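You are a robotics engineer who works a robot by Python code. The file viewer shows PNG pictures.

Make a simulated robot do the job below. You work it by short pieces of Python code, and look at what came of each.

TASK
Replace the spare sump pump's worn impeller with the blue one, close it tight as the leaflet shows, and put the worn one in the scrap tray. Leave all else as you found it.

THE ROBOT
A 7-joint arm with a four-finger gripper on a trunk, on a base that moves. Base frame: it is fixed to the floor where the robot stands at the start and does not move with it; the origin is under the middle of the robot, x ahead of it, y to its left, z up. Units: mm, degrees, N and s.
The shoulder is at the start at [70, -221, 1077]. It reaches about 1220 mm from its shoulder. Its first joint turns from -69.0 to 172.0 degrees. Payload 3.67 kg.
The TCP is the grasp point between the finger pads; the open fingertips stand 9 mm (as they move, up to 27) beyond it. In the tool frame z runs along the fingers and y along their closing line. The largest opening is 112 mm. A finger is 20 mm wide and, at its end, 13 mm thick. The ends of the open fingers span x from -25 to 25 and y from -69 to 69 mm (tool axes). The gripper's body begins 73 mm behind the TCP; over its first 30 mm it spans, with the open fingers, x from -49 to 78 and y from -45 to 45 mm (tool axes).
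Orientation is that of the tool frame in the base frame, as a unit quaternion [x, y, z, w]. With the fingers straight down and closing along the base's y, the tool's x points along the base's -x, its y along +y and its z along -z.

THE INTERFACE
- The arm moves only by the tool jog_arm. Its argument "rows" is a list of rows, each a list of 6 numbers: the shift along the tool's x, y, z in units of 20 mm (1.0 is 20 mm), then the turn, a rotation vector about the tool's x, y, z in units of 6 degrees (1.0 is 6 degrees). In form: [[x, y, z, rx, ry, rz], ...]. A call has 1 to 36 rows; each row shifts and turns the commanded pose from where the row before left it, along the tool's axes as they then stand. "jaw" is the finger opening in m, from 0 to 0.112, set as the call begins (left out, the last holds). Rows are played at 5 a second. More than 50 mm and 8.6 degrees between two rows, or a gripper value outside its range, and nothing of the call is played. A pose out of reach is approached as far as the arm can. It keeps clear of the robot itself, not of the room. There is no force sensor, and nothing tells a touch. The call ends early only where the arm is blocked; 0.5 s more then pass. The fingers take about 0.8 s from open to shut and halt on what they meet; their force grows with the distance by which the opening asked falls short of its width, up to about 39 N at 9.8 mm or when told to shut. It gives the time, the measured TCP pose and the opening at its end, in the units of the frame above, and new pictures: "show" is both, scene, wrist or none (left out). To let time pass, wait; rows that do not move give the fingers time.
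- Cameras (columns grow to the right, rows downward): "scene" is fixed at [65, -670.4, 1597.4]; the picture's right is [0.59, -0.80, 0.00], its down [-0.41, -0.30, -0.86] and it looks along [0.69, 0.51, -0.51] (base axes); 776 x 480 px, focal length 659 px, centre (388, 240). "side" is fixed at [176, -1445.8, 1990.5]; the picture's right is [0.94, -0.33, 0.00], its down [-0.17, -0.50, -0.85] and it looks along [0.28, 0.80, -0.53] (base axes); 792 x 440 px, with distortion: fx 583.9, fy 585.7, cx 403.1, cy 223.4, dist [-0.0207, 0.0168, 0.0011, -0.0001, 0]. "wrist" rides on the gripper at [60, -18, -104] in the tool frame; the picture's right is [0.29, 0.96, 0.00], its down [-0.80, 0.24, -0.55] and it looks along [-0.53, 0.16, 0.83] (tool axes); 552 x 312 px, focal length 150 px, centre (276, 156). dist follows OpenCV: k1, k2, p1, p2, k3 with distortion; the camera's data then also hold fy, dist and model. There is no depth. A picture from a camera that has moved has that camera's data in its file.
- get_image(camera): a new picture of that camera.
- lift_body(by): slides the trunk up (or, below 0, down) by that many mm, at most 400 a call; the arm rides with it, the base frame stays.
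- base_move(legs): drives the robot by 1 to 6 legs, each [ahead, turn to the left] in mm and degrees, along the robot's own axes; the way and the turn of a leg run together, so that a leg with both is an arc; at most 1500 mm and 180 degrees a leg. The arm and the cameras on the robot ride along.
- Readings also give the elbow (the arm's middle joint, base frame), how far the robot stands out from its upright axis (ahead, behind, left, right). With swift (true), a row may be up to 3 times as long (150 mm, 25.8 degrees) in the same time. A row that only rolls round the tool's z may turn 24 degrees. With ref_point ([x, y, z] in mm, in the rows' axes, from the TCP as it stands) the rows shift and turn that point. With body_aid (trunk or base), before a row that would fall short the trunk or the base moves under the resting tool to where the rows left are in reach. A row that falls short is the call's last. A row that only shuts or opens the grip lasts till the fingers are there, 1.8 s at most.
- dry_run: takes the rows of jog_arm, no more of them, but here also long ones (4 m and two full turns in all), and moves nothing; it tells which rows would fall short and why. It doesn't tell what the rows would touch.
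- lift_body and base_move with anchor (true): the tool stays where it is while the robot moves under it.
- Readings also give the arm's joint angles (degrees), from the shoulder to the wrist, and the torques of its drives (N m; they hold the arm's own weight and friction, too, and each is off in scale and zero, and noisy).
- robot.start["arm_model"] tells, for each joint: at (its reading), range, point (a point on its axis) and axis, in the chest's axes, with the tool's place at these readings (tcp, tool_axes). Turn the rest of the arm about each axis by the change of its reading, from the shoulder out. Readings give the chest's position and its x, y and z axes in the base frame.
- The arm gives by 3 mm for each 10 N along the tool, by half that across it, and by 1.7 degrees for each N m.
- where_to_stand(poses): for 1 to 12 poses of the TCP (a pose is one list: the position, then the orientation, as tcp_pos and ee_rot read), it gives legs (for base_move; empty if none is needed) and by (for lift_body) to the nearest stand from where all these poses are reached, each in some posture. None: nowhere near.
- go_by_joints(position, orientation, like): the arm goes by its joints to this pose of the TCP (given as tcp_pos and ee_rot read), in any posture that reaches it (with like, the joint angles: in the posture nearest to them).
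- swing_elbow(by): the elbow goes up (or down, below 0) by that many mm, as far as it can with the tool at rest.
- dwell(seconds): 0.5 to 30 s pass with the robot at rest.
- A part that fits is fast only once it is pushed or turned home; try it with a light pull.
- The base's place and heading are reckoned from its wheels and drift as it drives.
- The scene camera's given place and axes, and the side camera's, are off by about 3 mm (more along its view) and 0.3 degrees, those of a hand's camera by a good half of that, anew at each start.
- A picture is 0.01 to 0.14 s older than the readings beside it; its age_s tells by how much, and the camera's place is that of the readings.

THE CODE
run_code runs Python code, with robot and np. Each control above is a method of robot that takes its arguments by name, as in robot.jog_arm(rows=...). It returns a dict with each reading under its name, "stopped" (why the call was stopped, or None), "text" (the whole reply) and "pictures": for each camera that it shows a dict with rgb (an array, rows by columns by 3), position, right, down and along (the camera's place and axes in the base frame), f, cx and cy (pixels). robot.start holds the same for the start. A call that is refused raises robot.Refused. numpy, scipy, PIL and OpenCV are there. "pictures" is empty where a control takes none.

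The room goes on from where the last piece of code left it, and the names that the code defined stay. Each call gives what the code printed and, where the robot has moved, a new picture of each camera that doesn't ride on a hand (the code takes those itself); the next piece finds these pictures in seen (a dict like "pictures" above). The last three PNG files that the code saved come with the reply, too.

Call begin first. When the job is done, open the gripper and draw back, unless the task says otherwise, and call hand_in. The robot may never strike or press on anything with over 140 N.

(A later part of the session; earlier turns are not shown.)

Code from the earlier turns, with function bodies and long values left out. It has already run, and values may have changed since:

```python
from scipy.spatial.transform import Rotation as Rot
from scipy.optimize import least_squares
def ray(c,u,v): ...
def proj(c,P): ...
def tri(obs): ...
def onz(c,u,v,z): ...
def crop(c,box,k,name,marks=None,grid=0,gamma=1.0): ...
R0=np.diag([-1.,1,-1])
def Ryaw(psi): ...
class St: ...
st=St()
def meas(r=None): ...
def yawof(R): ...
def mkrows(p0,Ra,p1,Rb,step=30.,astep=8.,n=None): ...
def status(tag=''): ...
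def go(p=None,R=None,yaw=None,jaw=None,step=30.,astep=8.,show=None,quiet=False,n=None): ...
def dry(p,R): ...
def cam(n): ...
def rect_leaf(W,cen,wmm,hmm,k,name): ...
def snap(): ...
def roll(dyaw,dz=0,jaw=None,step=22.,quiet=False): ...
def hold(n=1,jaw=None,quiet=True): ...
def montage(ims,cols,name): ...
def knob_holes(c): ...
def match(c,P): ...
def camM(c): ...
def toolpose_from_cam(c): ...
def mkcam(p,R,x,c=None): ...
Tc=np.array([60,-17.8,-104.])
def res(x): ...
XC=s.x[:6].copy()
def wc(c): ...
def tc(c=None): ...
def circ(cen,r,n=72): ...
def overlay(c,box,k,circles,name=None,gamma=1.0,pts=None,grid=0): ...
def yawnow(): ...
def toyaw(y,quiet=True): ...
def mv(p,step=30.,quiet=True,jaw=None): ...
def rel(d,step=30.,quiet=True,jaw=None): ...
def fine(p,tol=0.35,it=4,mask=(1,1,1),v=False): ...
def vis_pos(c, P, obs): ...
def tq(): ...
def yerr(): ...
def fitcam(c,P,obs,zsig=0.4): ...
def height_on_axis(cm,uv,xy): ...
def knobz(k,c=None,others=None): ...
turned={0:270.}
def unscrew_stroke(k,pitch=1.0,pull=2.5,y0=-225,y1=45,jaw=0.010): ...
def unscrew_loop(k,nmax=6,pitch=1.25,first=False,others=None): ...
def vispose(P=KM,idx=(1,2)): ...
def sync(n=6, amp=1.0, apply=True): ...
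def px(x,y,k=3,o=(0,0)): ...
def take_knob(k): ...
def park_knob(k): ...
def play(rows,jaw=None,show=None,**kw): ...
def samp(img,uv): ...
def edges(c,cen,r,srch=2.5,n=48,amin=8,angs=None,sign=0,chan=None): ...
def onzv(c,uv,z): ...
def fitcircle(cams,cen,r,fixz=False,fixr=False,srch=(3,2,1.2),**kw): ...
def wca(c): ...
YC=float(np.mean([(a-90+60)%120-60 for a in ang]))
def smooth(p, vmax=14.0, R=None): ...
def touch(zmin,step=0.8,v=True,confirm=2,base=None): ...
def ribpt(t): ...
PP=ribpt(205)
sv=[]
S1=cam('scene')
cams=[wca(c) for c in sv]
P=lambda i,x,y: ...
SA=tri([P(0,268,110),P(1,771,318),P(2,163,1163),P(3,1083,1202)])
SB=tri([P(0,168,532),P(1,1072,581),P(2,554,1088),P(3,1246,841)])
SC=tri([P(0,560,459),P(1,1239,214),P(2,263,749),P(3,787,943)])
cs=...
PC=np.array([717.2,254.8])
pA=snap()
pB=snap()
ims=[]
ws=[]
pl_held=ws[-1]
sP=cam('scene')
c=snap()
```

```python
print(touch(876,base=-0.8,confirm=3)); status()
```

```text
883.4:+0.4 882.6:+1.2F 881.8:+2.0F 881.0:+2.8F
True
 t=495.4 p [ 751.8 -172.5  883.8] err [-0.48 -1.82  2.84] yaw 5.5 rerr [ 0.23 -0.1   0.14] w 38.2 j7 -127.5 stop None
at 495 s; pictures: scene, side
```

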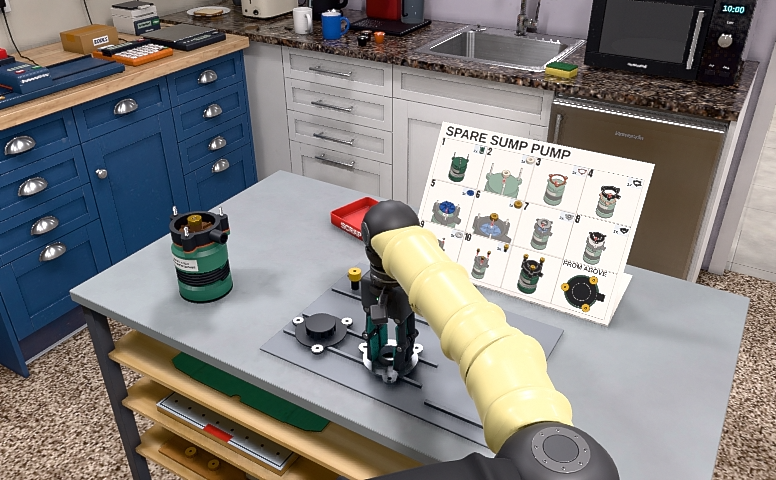

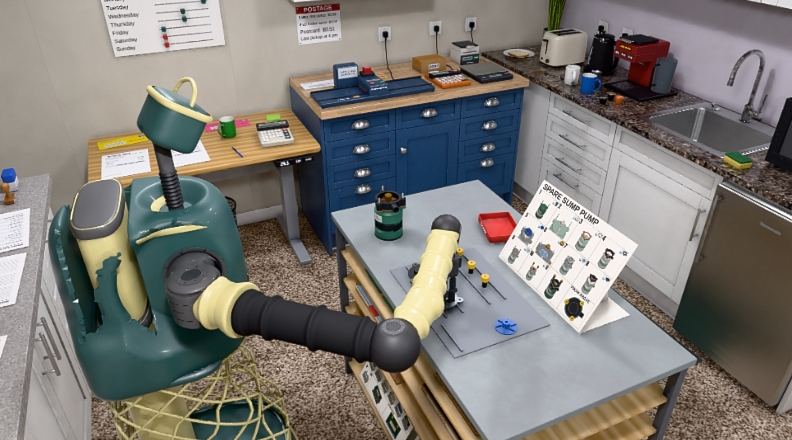

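```python
rel([0,0,884.7-st.p[2]]); hold(3,jaw=0.037); hold(3,jaw=0.044); hold(3,jaw=0.054)
pl_put=snap(); rel([0,0,30],step=6); hold(4,jaw=0.112); pl_top=snap()
smooth([PP[0],PP[1],1060],vmax=35); mv([*PC,1060]); mv([*PC,1030]); 
def sync(n=8,amp=1.0,apply=True):
    E=[];A=[]
    for i in range(n):
        rel([0,0,amp*(1 if i%2==0 else -1)]); p,R=meas(); E.append(p-st.p); A.append(Rot.from_matrix(R@st.R.T).as_rotvec())
    e=np.mean(E,0); a=np.mean(A,0)
    print('sync',e,'+-',np.std(E,0)/np.sqrt(n),'rot',np.degrees(a))
    if apply: st.p=st.p+e
    return e
sync(); mv([*PC,1030])
sv=[]
for y in (YC,YC-60,YC-120,YC-180):
    toyaw(y); hold(1); sv.append(snap())
sv_nut=sv
montage([crop(c,(210,55,350,180),5,None,gamma=.6) for c in sv],2,'b.png')
cams=[wca(c) for c in sv]
print('nut top',fitcircle(cams,np.r_[PC,995],13,chan=[1,0,-1],sign=-1))
print('housing inner',fitcircle(cams,np.r_[PC,987],37.5,amin=4))
print('housing outer',fitcircle(cams,np.r_[PC,987],46,amin=4))
```

```text
sync [ 0.63  0.22 -0.06] +- [0.22 0.17 0.13] rot [ 0.01 -0.11  0.02]
nut top (array([717.52, 254.88, 995.43,  12.33]), np.float64(0.18936823630225774), 148)
housing inner (array([717.24, 255.14, 986.4 ,  37.53]), np.float64(0.17596988077716702), 193)
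housing outer (array([717.16, 255.14, 986.08,  46.05]), np.float64(0.12127283616116813), 139)
at 516 s; pictures: scene, side, b.png
```

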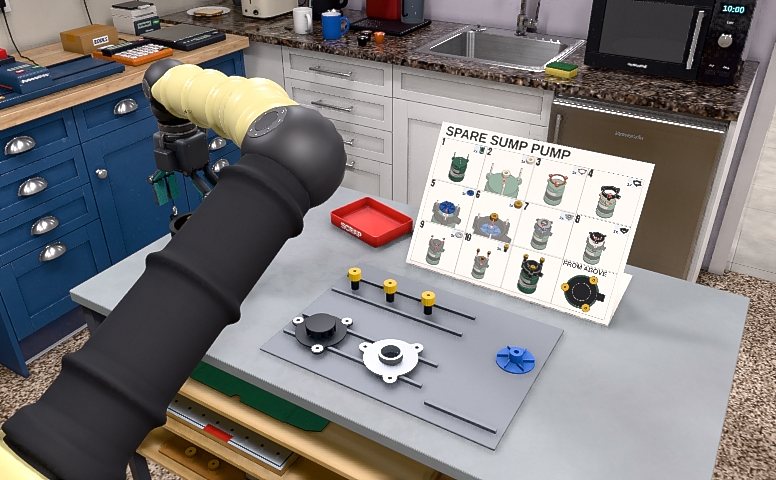

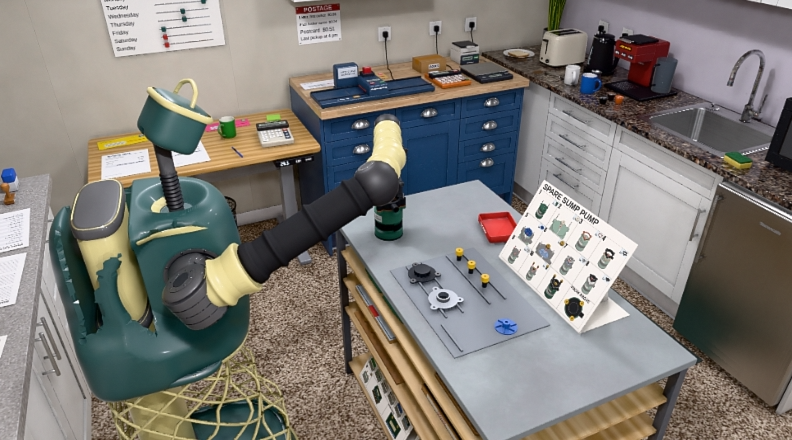

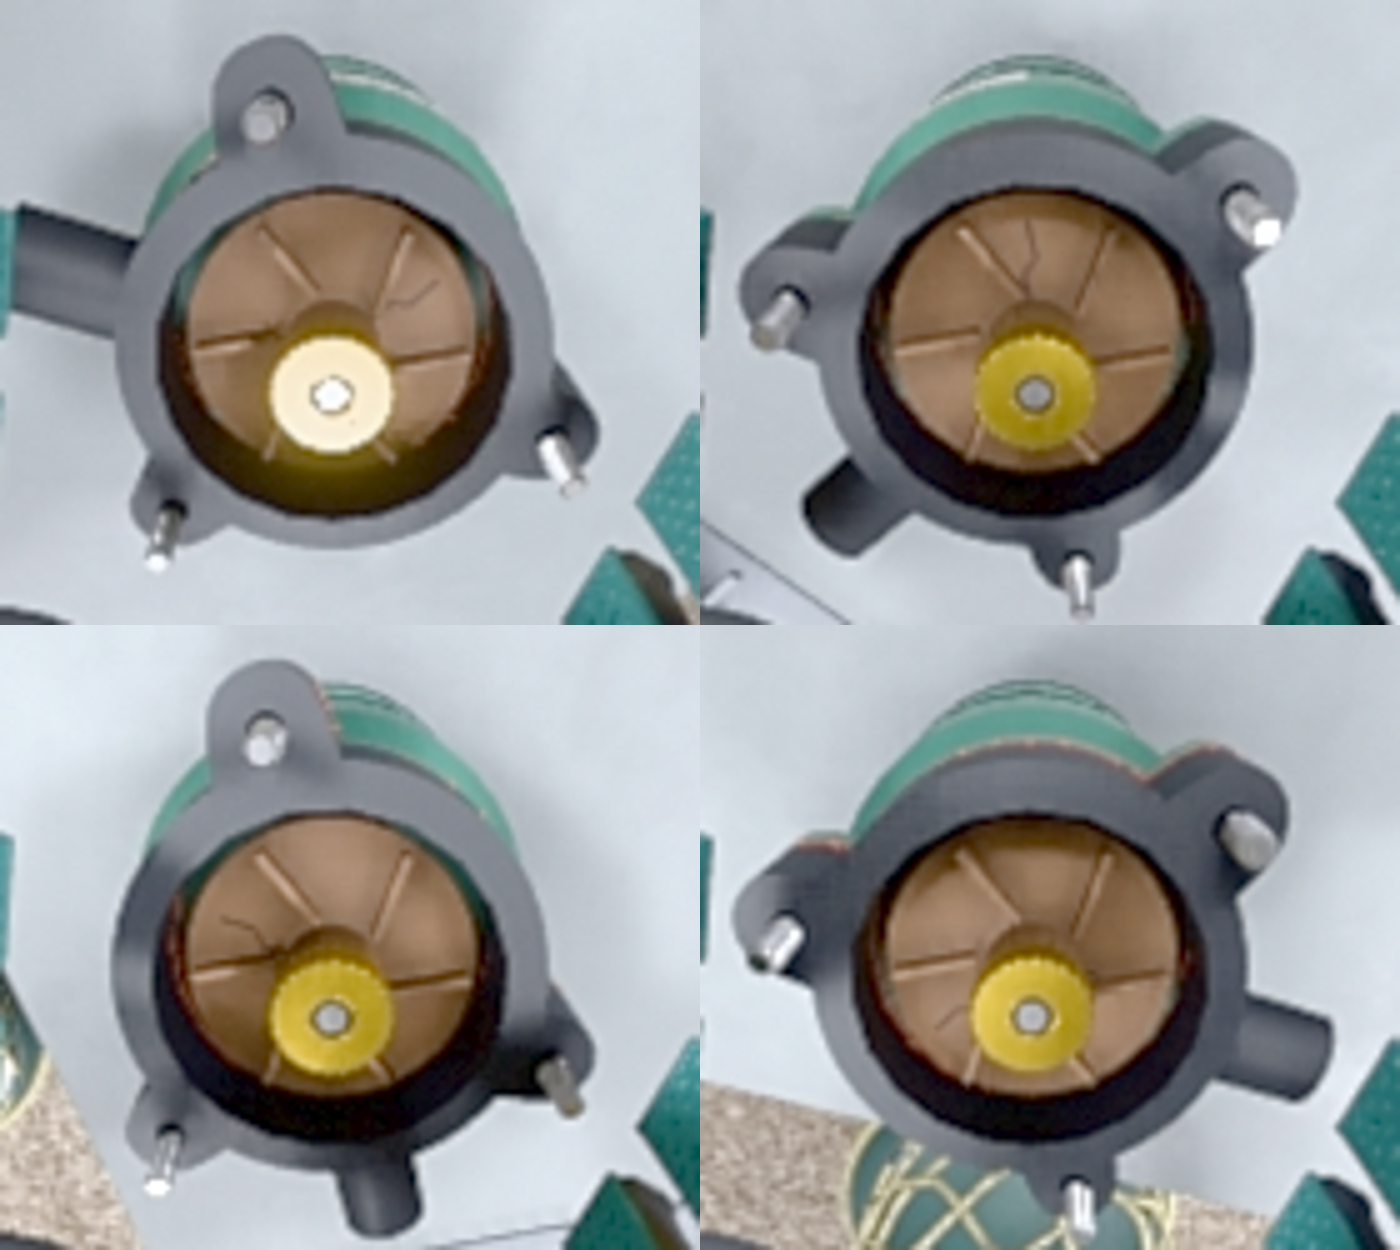

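```python
def tcam(c):
    # camera in a frame with the TCP at the origin and z up (yaw 0)
    return mkcam(np.zeros(3),R0,XC,c)
for nm,c in (('pA',pA),('pB',pB),('held',pl_held),('put',pl_put)):
    T=tcam(c)
    print(nm,'collar in',fitcircle([T],[0,0,-18],16.4,fixr=True,sign=1)[:2],'rim',fitcircle([T],[0,0,-30],46.1,fixr=True,angs=np.r_[np.arange(-25,30,5),np.arange(130,195,5)])[:2])
T=tcam(pl_put)
pads=[[sx*x,sy*27,-z] for sx in (1,-1) for x in (5,25) for sy in (1,-1) for z in (26,)]
overlay(T,(200,70,360,200),9,[([0,0,-30],46,0),([0,0,-30],21,1),([0,0,-26],21,2)],'a.png',pts=np.array(pads,float),gamma=.8);
```

```text
pA collar in (array([  0.28,  -0.37, -17.69,  16.4 ]), np.float64(0.06485797433296625)) rim (array([ -0.08,  -0.78, -28.66,  46.1 ]), np.float64(0.07459239268909101))
pB collar in (array([  0.38,   0.08, -19.23,  16.4 ]), np.float64(0.08053843772606584)) rim (array([ -0.11,  -0.6 , -29.83,  46.1 ]), np.float64(0.08199522777096746))
held collar in (array([  0.35,   0.09, -19.12,  16.4 ]), np.float64(0.10677437383212052)) rim (array([  0.  ,  -0.42, -29.87,  46.1 ]), np.float64(0.08048687483869088))
put collar in (array([  0.07,  -0.2 , -18.07,  16.4 ]), np.float64(0.08817013929255069)) rim (array([  0.45,  -0.12, -30.59,  46.1 ]), np.float64(0.07343894901834958))
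at 516 s; pictures: a.png
```

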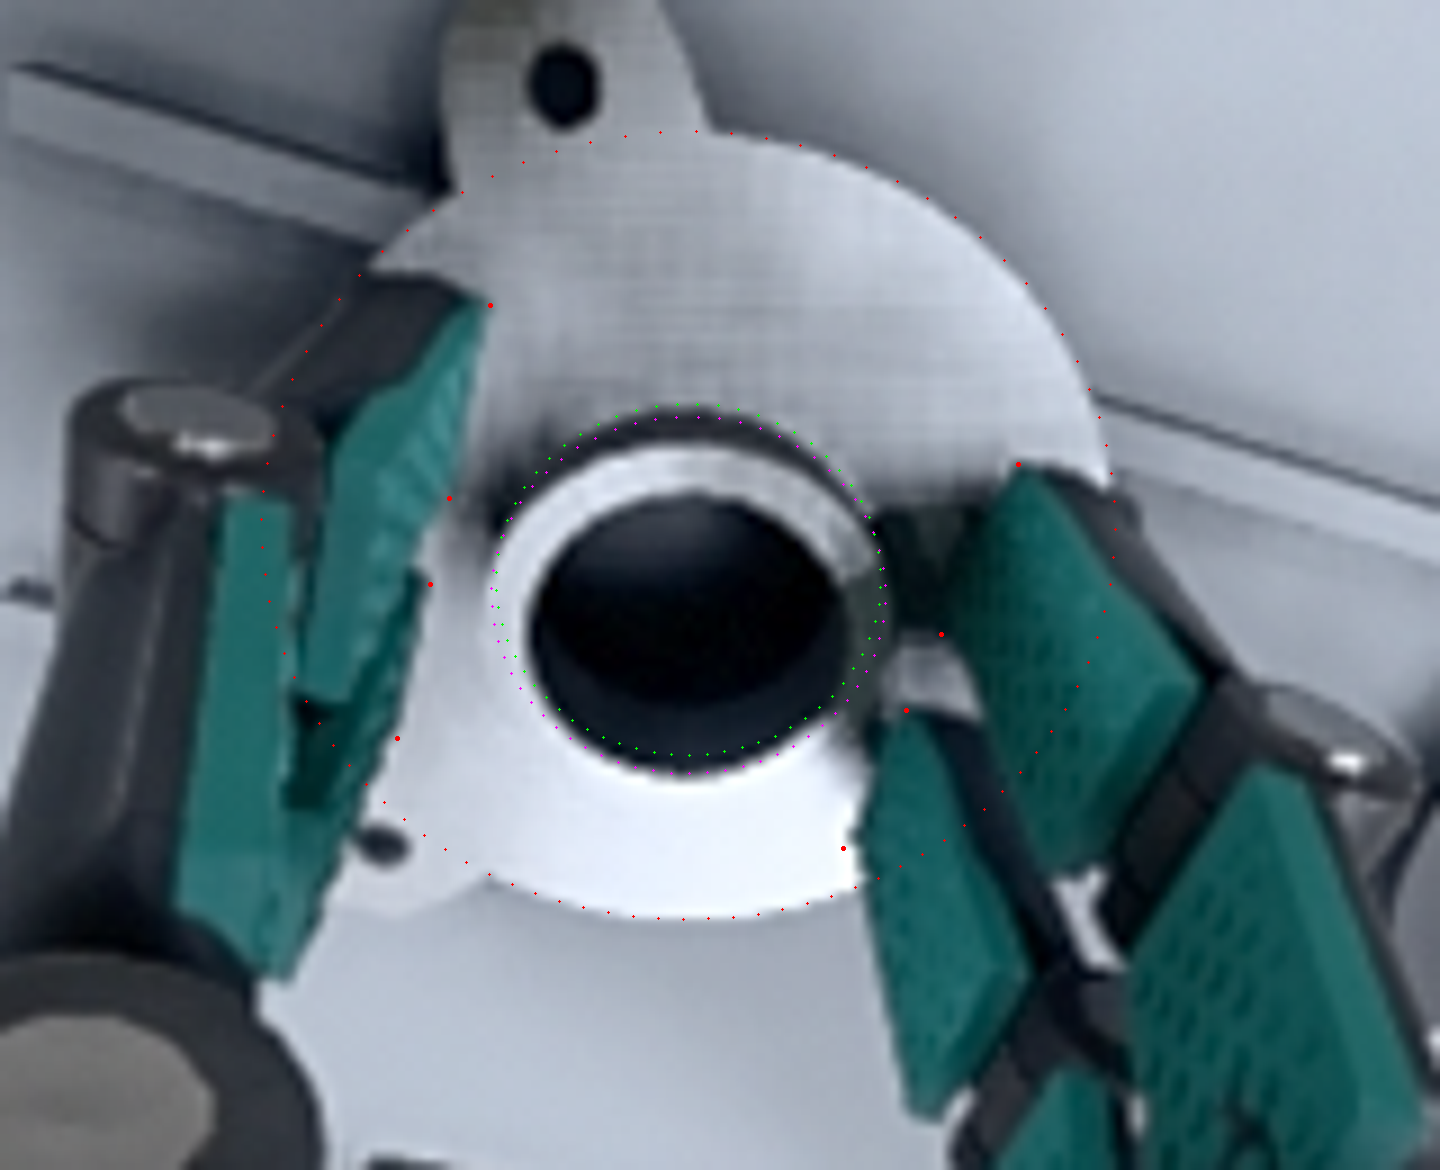

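```python
PC=np.array([717.3,254.9])
toyaw(-225); hold(4,jaw=0.033); mv([*PC,1018.2],step=4); hold(1); nA=snap(); status()
print(fitcircle([tcam(nA)],[0,0,-23],12.5,fixr=True,chan=[1,0,-1],sign=-1)[:2])
hold(5,jaw=0.010); nB=snap(); status('grip')
ims=[nA,nB]
for i in range(8):
    roll(3 if i<5 else 8,quiet=True); c=snap()
    print('yaw',round(yawnow(),1),'yerr %.2f'%yerr(),'tq',tq()[4:],'w',c['w'],'err',c['pm']-c['pc'])
ims.append(c)
montage([crop(c,(200,55,350,190),4,None,gamma=.6) for c in ims],3,'a.png')
```

```text
t=520.2 p [ 716.2  255.3 1018.5] err [-1.1   0.35  0.3 ] yaw 134.8 rerr [-0.04 -0.11 -0.18] w 32.7 j7 115.7 stop None
(array([  0.35,   1.62, -26.7 ,  12.5 ]), np.float64(0.11576166219478345))
grip t=521.6 p [ 716.5  255.1 1018.4] err [-0.8   0.15  0.2 ] yaw 134.8 rerr [-0.04 -0.11 -0.18] w 21.6 j7 115.6 stop None
yaw -222.0 yerr -0.20 tq [-0.18  0.08 -0.02] w 21.6 err [-0.8   0.15  0.2 ]
yaw -219.0 yerr -0.41 tq [-0.31  0.08  0.13] w 21.6 err [-0.8   0.15  0.2 ]
yaw -216.0 yerr -0.36 tq [-0.42 -0.01 -0.02] w 21.6 err [-0.8   0.15  0.3 ]
yaw -213.0 yerr -0.35 tq [-0.19  0.07  0.09] w 21.6 err [-0.8   0.15  0.3 ]
yaw -210.0 yerr -0.27 tq [-0.45 -0.62  0.07] w 21.6 err [-0.8   0.15  0.3 ]
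yaw -202.0 yerr -0.04 tq [-0.47 -0.3  -0.05] w 21.6 err [-0.8   0.15  0.3 ]
yaw -194.0 yerr -0.36 tq [-0.13 -0.15 -0.02] w 21.6 err [ 0.3  -0.25 -0.6 ]
yaw -186.0 yerr -0.19 tq [-0.05 -0.04  0.07] w 21.6 err [ 0.3  -0.25 -0.6 ]
at 526 s; pictures: scene, side, a.png
```

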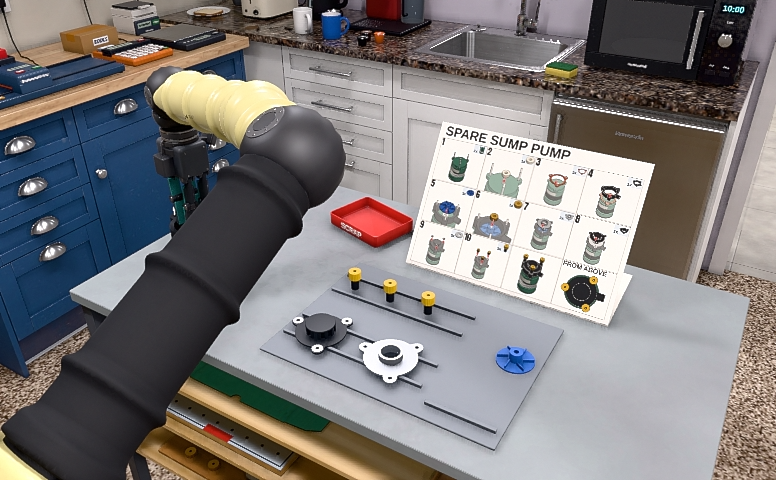

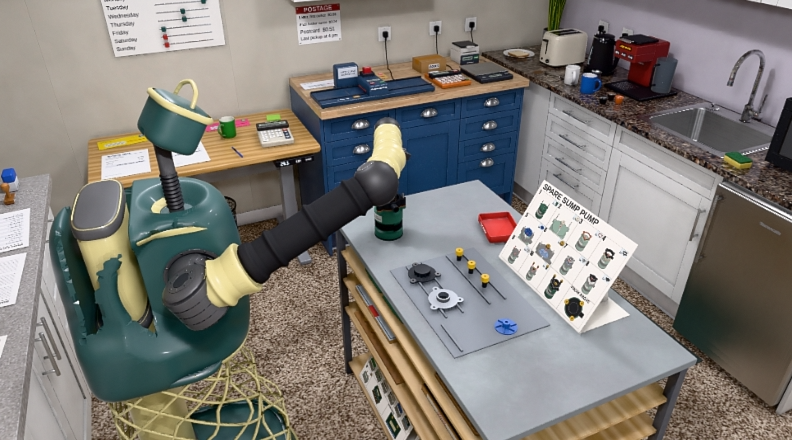

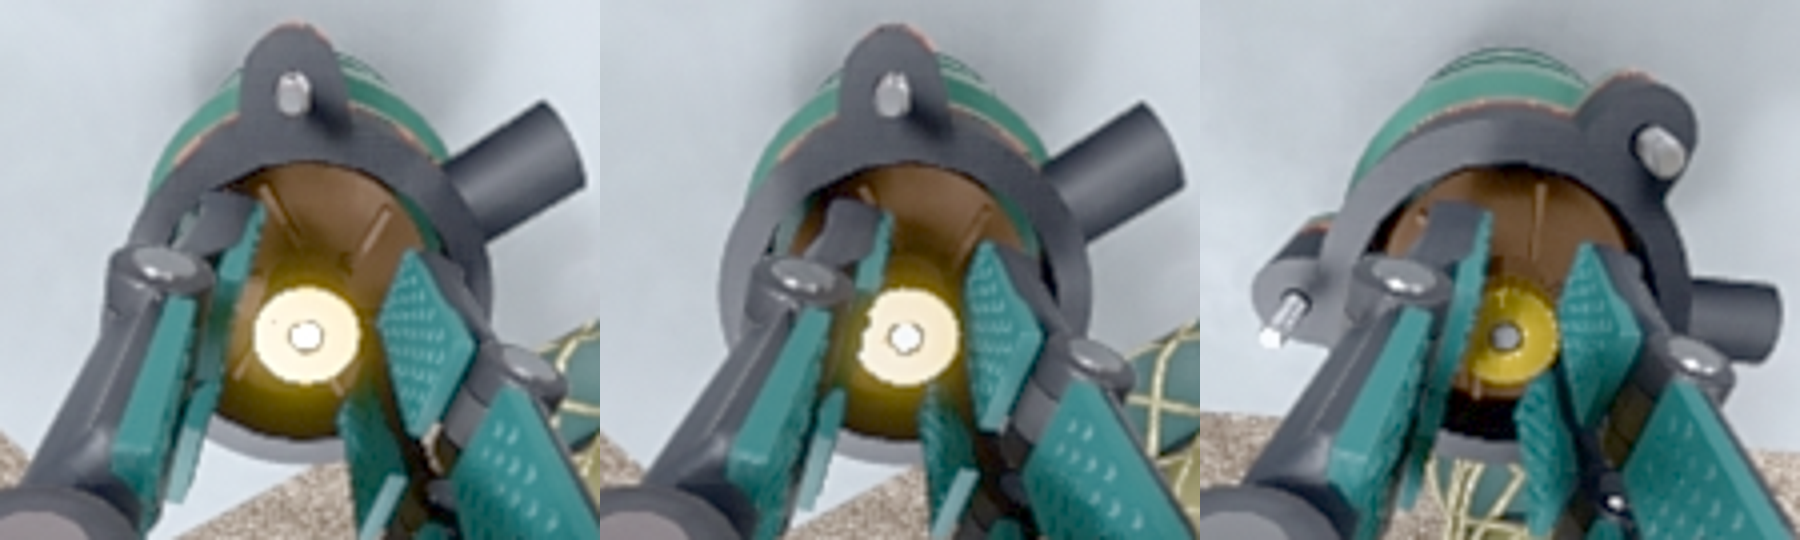

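```python
def nutrel(c):
    T=tcam(c); dz=c['pc'][2]
    h=fitcircle([T],[0,0,986.4-dz],37.5,fixr=True,amin=4,angs=np.r_[np.arange(140,225,4),np.arange(-20,15,4)])[0]
    # nut centre by its shaft hole
    x=fitcircle([T],[h[0],h[1],996-dz],12.4,fixr=True,chan=[1,0,-1],sign=-1)[0]
    p0=proj(T,x[:3])[0]; z=height_on_axis(T,p0,h[:2])[0]
    return h[:3],x[:3],round(z-h[2],2)
print(nutrel(nA))
roll(45-yawnow(),dz=0.6,step=15,quiet=True); turned['n']=270
for i in range(2):
    hold(3,jaw=0.033); toyaw(-225); mv([*PC,1018.2]); hold(1); c=snap(); print(nutrel(c))
    a,b=unscrew_stroke('n',pitch=1.0)
    if b['pm'][2]-a['pm'][2]>0.9: print('FREE?'); break
    rel([0,0,-2.5])
montage([crop(x,(200,55,350,190),4,None,gamma=.6) for x in (c,a,b)],3,'a.png')
```

```text
(array([ -0.09,   0.05, -31.35]), array([ -0.29,   1.47, -25.33]), np.float64(13712421.35))
(array([  0.48,  -0.95, -32.42]), array([ -4.48,  -1.82, -18.11]), np.float64(12657702.42))
turned 540 w 22.2 22.2 e0 [-0.5  -0.35 -0.1 ] e1 [-0.5  -0.35 -2.6 ] dtq [ 3.58 -1.68  1.54  1.52]
(array([ -0.21,  -0.21, -32.06]), array([ -4.17,  -1.8 , -19.  ]), np.float64(13185062.06))
turned 810 w 22.5 22.5 e0 [0.7  0.55 1.5 ] e1 [ 0.7   0.55 -1.  ] dtq [ 2.8   0.82  1.54 -0.48]
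at 551 s; pictures: scene, side, a.png
```

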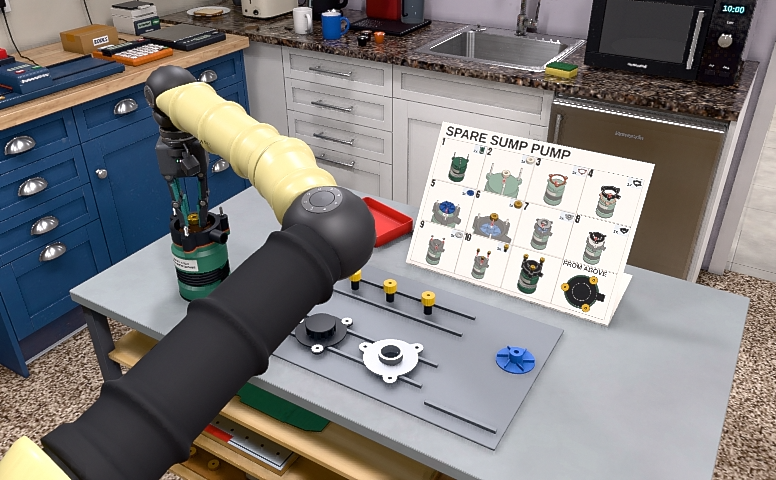

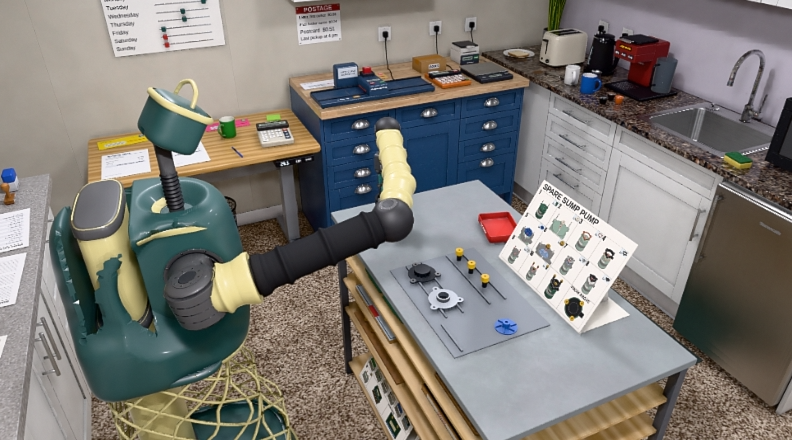

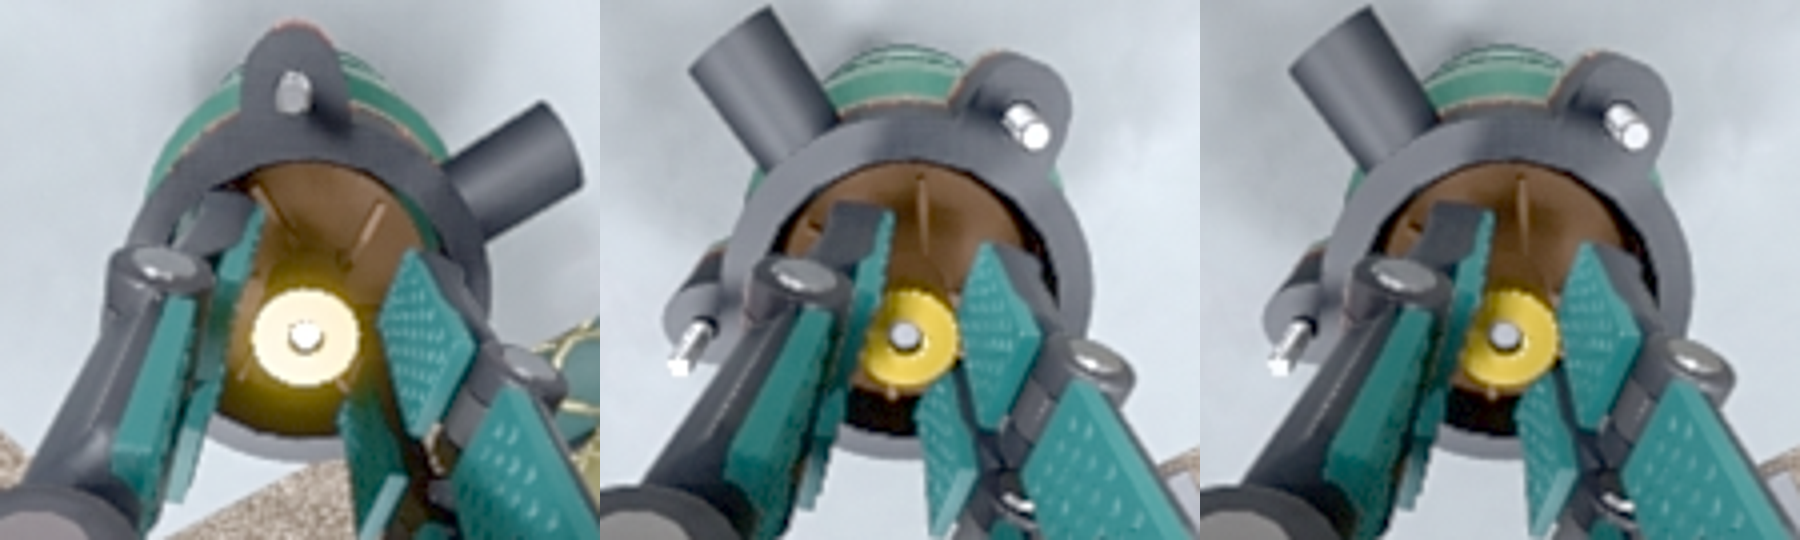

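```python
def height_on_axis(cm,uv,xy,z0=None):
    z0=cm['position'][2]-125 if z0 is None else z0
    s=least_squares(lambda z:(proj(cm,[xy[0],xy[1],z[0]])[0]-uv),[z0]); return s.x[0],s.fun
def nutrel(c):
    T=tcam(c); dz=c['pc'][2]
    h=fitcircle([T],[0,0,986.4-dz],37.5,fixr=True,fixz=True,amin=4,angs=np.r_[np.arange(140,225,4),np.arange(-20,15,4)])[0]
    x=fitcircle([T],[h[0],h[1],996-dz],12.4,fixr=True,chan=[0,.5,.5],sign=-1)[0]
    p0=proj(T,x[:3])[0]; z=height_on_axis(T,p0,h[:2])[0]
    return h[:3],x[:3],round(z-h[2],2)
print('start',nutrel(nA)); print('540',nutrel(c))
for i in range(4):
    hold(3,jaw=0.033); toyaw(-225); mv([*PC,1018.6]); hold(1); c=snap(); print(nutrel(c))
    a,b=unscrew_stroke('n',pitch=1.0)
    if b['pm'][2]-a['pm'][2]>0.9: print('FREE?'); break
    rel([0,0,-2.5])
montage([crop(x,(200,55,350,190),4,None,gamma=.6) for x in (c,a,b)],3,'a.png')
```

```text
start (array([  0.06,   0.1 , -31.8 ]), array([  0.15,   0.15, -22.75]), np.float64(9.24))
540 (array([ -0.3 ,  -0.16, -31.8 ]), array([  0.18,  -0.09, -21.63]), np.float64(11.1))
(array([  0.3 ,  -0.33, -32.2 ]), array([  0.36,  -0.24, -20.13]), np.float64(12.23))
turned 1080 w 21.9 21.9 e0 [ 1.4   0.05 -0.5 ] e1 [ 1.4   0.05 -3.  ] dtq [ 4.79  0.26  2.63 -2.72]
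(array([  0.27,   0.33, -32.2 ]), array([  0.34,   0.43, -19.41]), np.float64(12.99))
turned 1350 w 21.9 21.9 e0 [-0.7   0.85  0.2 ] e1 [-0.7   0.85 -2.3 ] dtq [ 2.55 -0.3   1.64 -1.81]
(array([  0.01,  -0.41, -32.2 ]), array([  0.1 ,  -0.33, -18.3 ]), np.float64(14.1))
turned 1620 w 22.1 22.1 e0 [ 0.6   0.25 -1.  ] e1 [ 0.5   0.55 -0.3 ] dtq [-0.19 -1.82 -0.4   0.38]
FREE?
at 583 s; pictures: scene, side, a.png
```

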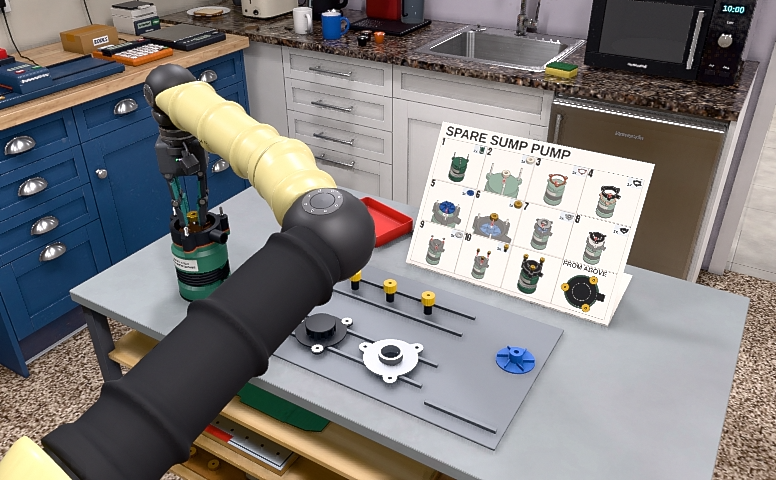

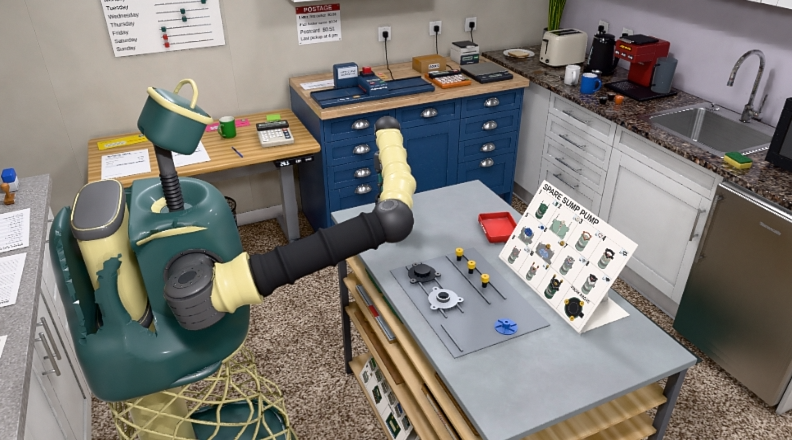

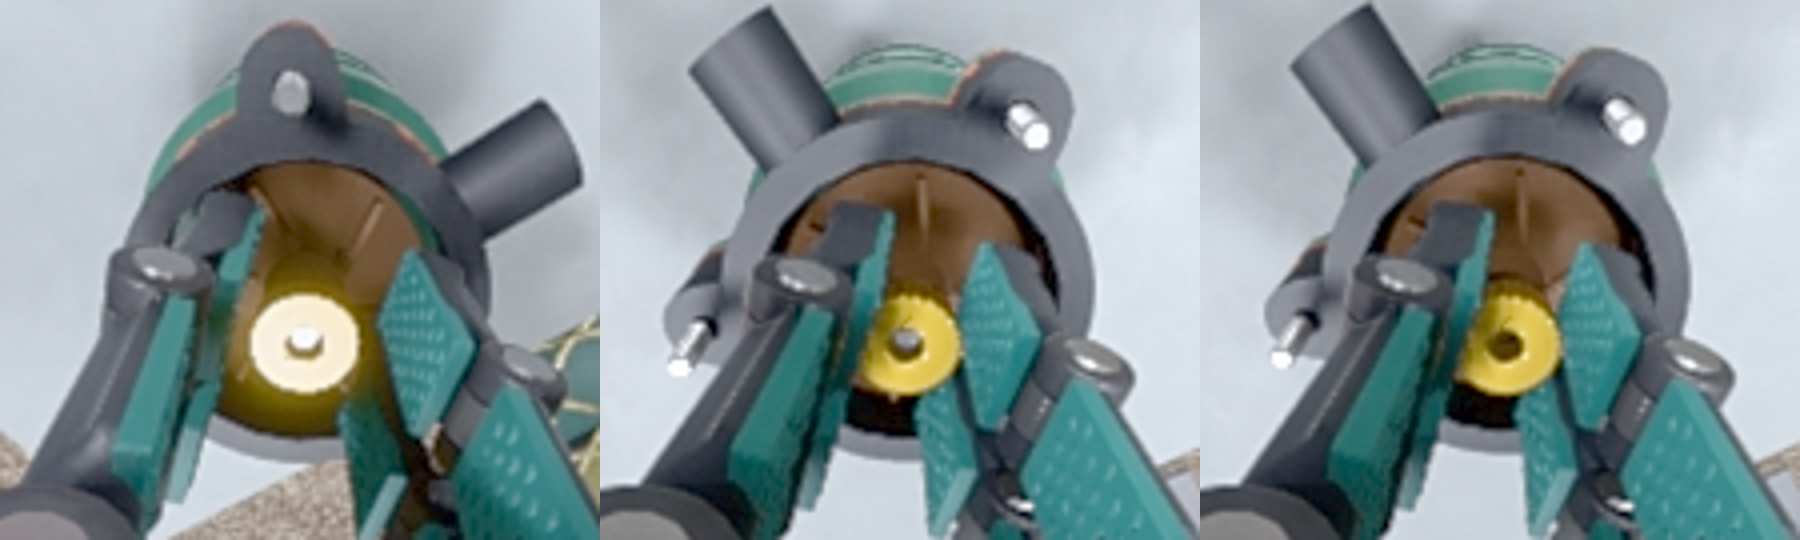

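```python
rel([0,0,12],step=2); status(); rel([0,0,20],step=5); nH=snap(); s_=cam('scene')
NP=np.array([790.,-320])
smooth([st.p[0],st.p[1],1075],vmax=25); toyaw(-30); smooth([*NP,1020],vmax=35); smooth([*NP,880],vmax=25); hold(1)
print(touch(865)); status(); c=snap()
montage([crop(s_,(155,170,255,270),5,None,gamma=.6),crop(nH,(230,80,330,180),5,None,gamma=.6),crop(c,(230,80,330,180),5,None,gamma=.6)],3,'a.png')
```

```text
t=584.3 p [ 716.9  254.9 1033. ] err [-0.4  -0.05 -0.8 ] yaw 45.0 rerr [ 0.09 -0.21  0.03] w 22.1 j7 -147.3 stop None
879.2:-1.5 878.4:-0.6F 877.6:+0.3 876.8:-1.0 876.0:-0.7 875.2:-0.0 874.4:-1.4 873.6:-0.0 872.8:+0.7 872.0:-0.2 871.2:+0.6F 870.4:+1.4F
True
 t=601.7 p [ 789.5 -319.6  871.8] err [-0.5   0.35  1.4 ] yaw -30.0 rerr [-0.08  0.14 -0.02] w 21.5 j7 -107.7 stop None
at 602 s; pictures: scene, side, a.png
```

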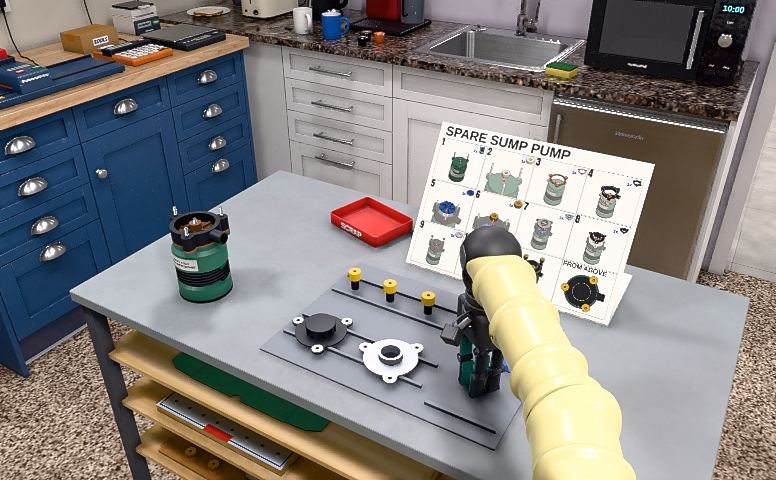

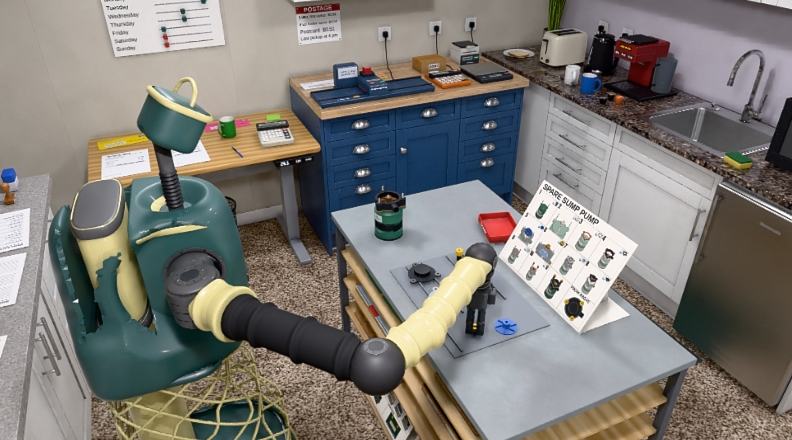

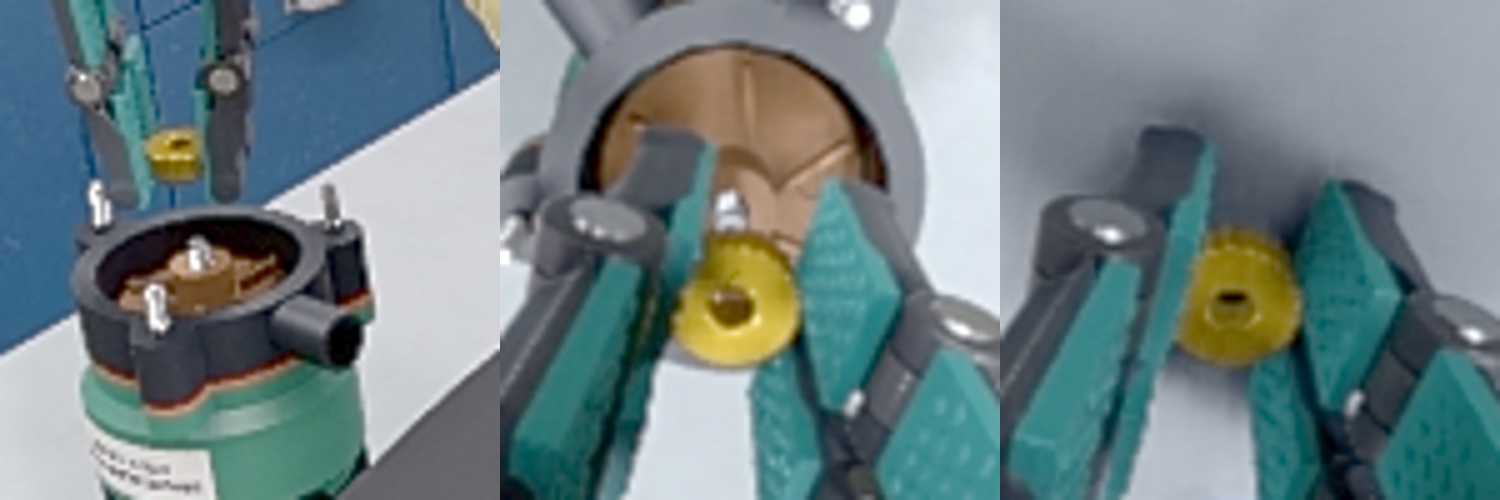

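```python
rel([0,0,872.3-st.p[2]]); hold(3,jaw=0.020); hold(3,jaw=0.027); hold(3,jaw=0.045); nut_put=snap()
rel([0,0,40],step=10); hold(1); nut_top=snap()
IP=np.array([878.,-340]); mv([*IP,915],jaw=0.07); hold(2); sync()
iv=[]
for y in (-30,-100,-170):
    toyaw(y); hold(1); iv.append(snap())
toyaw(-30)
# camera straight above the bore
off=(st.R@(Tc+XC[:3]))[:2]
mv([*(IP-off),890]); hold(1); itop=snap()
rel([0,0,40])
cams=[wca(c) for c in iv]
print('disc',fitcircle(cams,np.r_[IP,846],33,chan=[-1,0,1],sign=-1,srch=(5,3,1.5)))
u,v=proj(wca(itop),np.r_[IP,860])[0].astype(int)
montage([crop(c,(230,75,330,175),5,None,gamma=.8) for c in iv]+[crop(itop,(u-50,v-50,u+50,v+50),5,None,gamma=.8),crop(nut_put,(230,75,330,175),5,None,gamma=.8)],3,'a.png')
```

```text
sync [ 0.29  0.15 -1.03] +- [0.22 0.15 0.2 ] rot [0.09 0.06 0.09]
disc (array([ 879.56, -339.56,  844.17,   32.92]), np.float64(0.2506802032143476), 146)
at 620 s; pictures: scene, side, a.png
```

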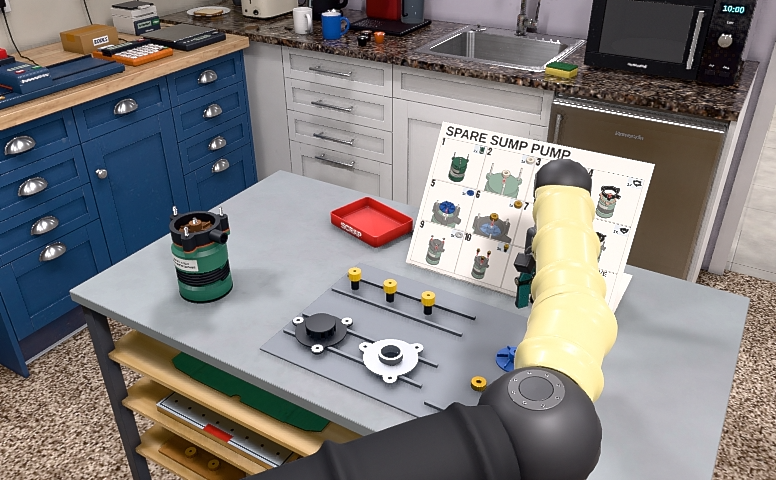

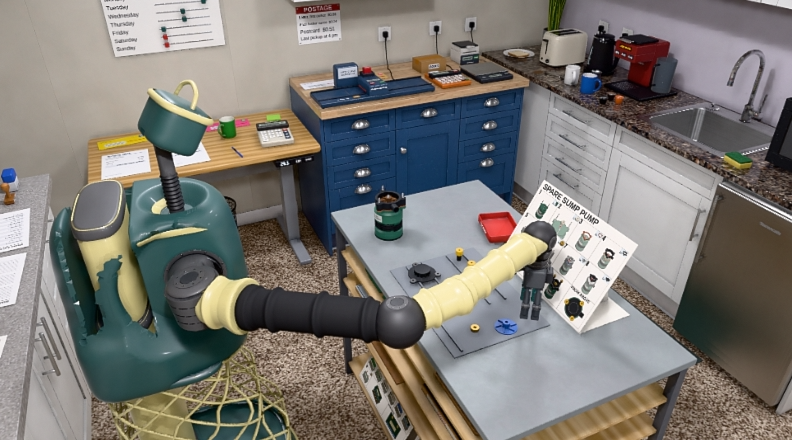

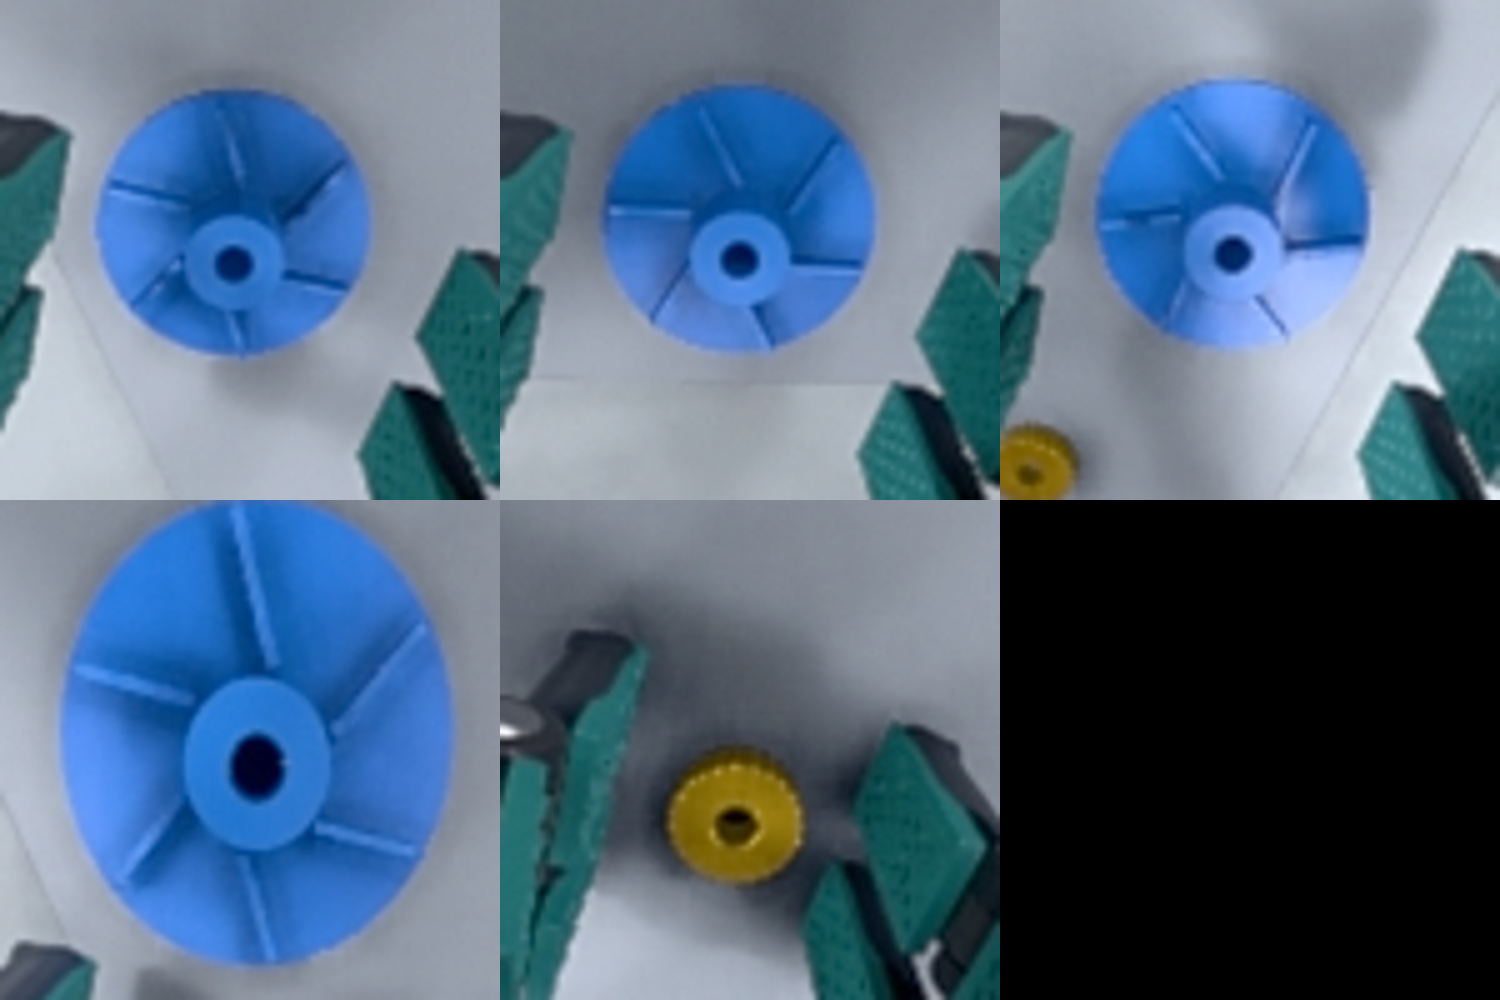

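```python
cams=[wca(c) for c in iv+[itop]]
IP=np.array([879.6,-339.6])
bo=fitcircle(cams,np.r_[IP,864],4.3,chan=[0,.5,.5],sign=1,n=24); print('bore',bo)
hb=fitcircle(cams,bo[0][:3],11,chan=[0,1,0],amin=3,srch=(1.5,1.2)); print('hub',hb)
P=lambda i,x,y:(cams[i],)+px(x-(i%3)*500,y,5,(230,75))
u,v=proj(wca(itop),np.r_[878,-340,860])[0].astype(int)
print('vane tip',tri([P(0,109,185),(cams[3],)+px(77,667-500,5,(u-50,v-50))]), tri([P(0,345,291),(cams[3],)+px(414,851-500,5,(u-50,v-50))]))
mv([820,-200,1060],jaw=0.112); mv([*PC,1060]); mv([*PC,1025]); sync(); mv([*PC,1025])
sv=[]
for y in (YC-120,YC-60,YC):
    toyaw(y); hold(1); sv.append(snap())
sv_worn=sv; cams=[wca(c) for c in sv]
print('housing inner',fitcircle(cams,np.r_[PC,987],37.5,amin=4))
cs=[(np.r_[PC,983],11,0),(np.r_[PC,966],33,1),(np.r_[PC,994],3.5,2)]
montage([overlay(c,(225,65,335,175),5,cs,gamma=.7) for c in cams],3,'a.png')
crop(cam('scene'),(160,195,240,260),10,'c.png',gamma=.7,grid=10);
```

```text
bore (array([ 879.69, -339.8 ,  861.42,    4.22]), np.float64(0.21283690021222323), 98)
hub (array([ 879.8 , -339.89,  861.06,   11.09]), np.float64(0.2121316440706149), 188)
vane tip (array([ 860.5 , -364.9 ,  844.91]), [array([-0.04,  0.01]), array([ 0.06, -0.  ])]) (array([ 898.82, -315.76,  846.05]), [array([-0.08, -0.01]), array([0.11, 0.01])])
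sync [ 0.13 -0.13  0.96] +- [0.22 0.4  0.28] rot [ 0.03  0.11 -0.13]
housing inner (array([716.97, 255.66, 986.43,  37.52]), np.float64(0.1028896570435478), 143)
at 635 s; pictures: scene, side, a.png, c.png
```

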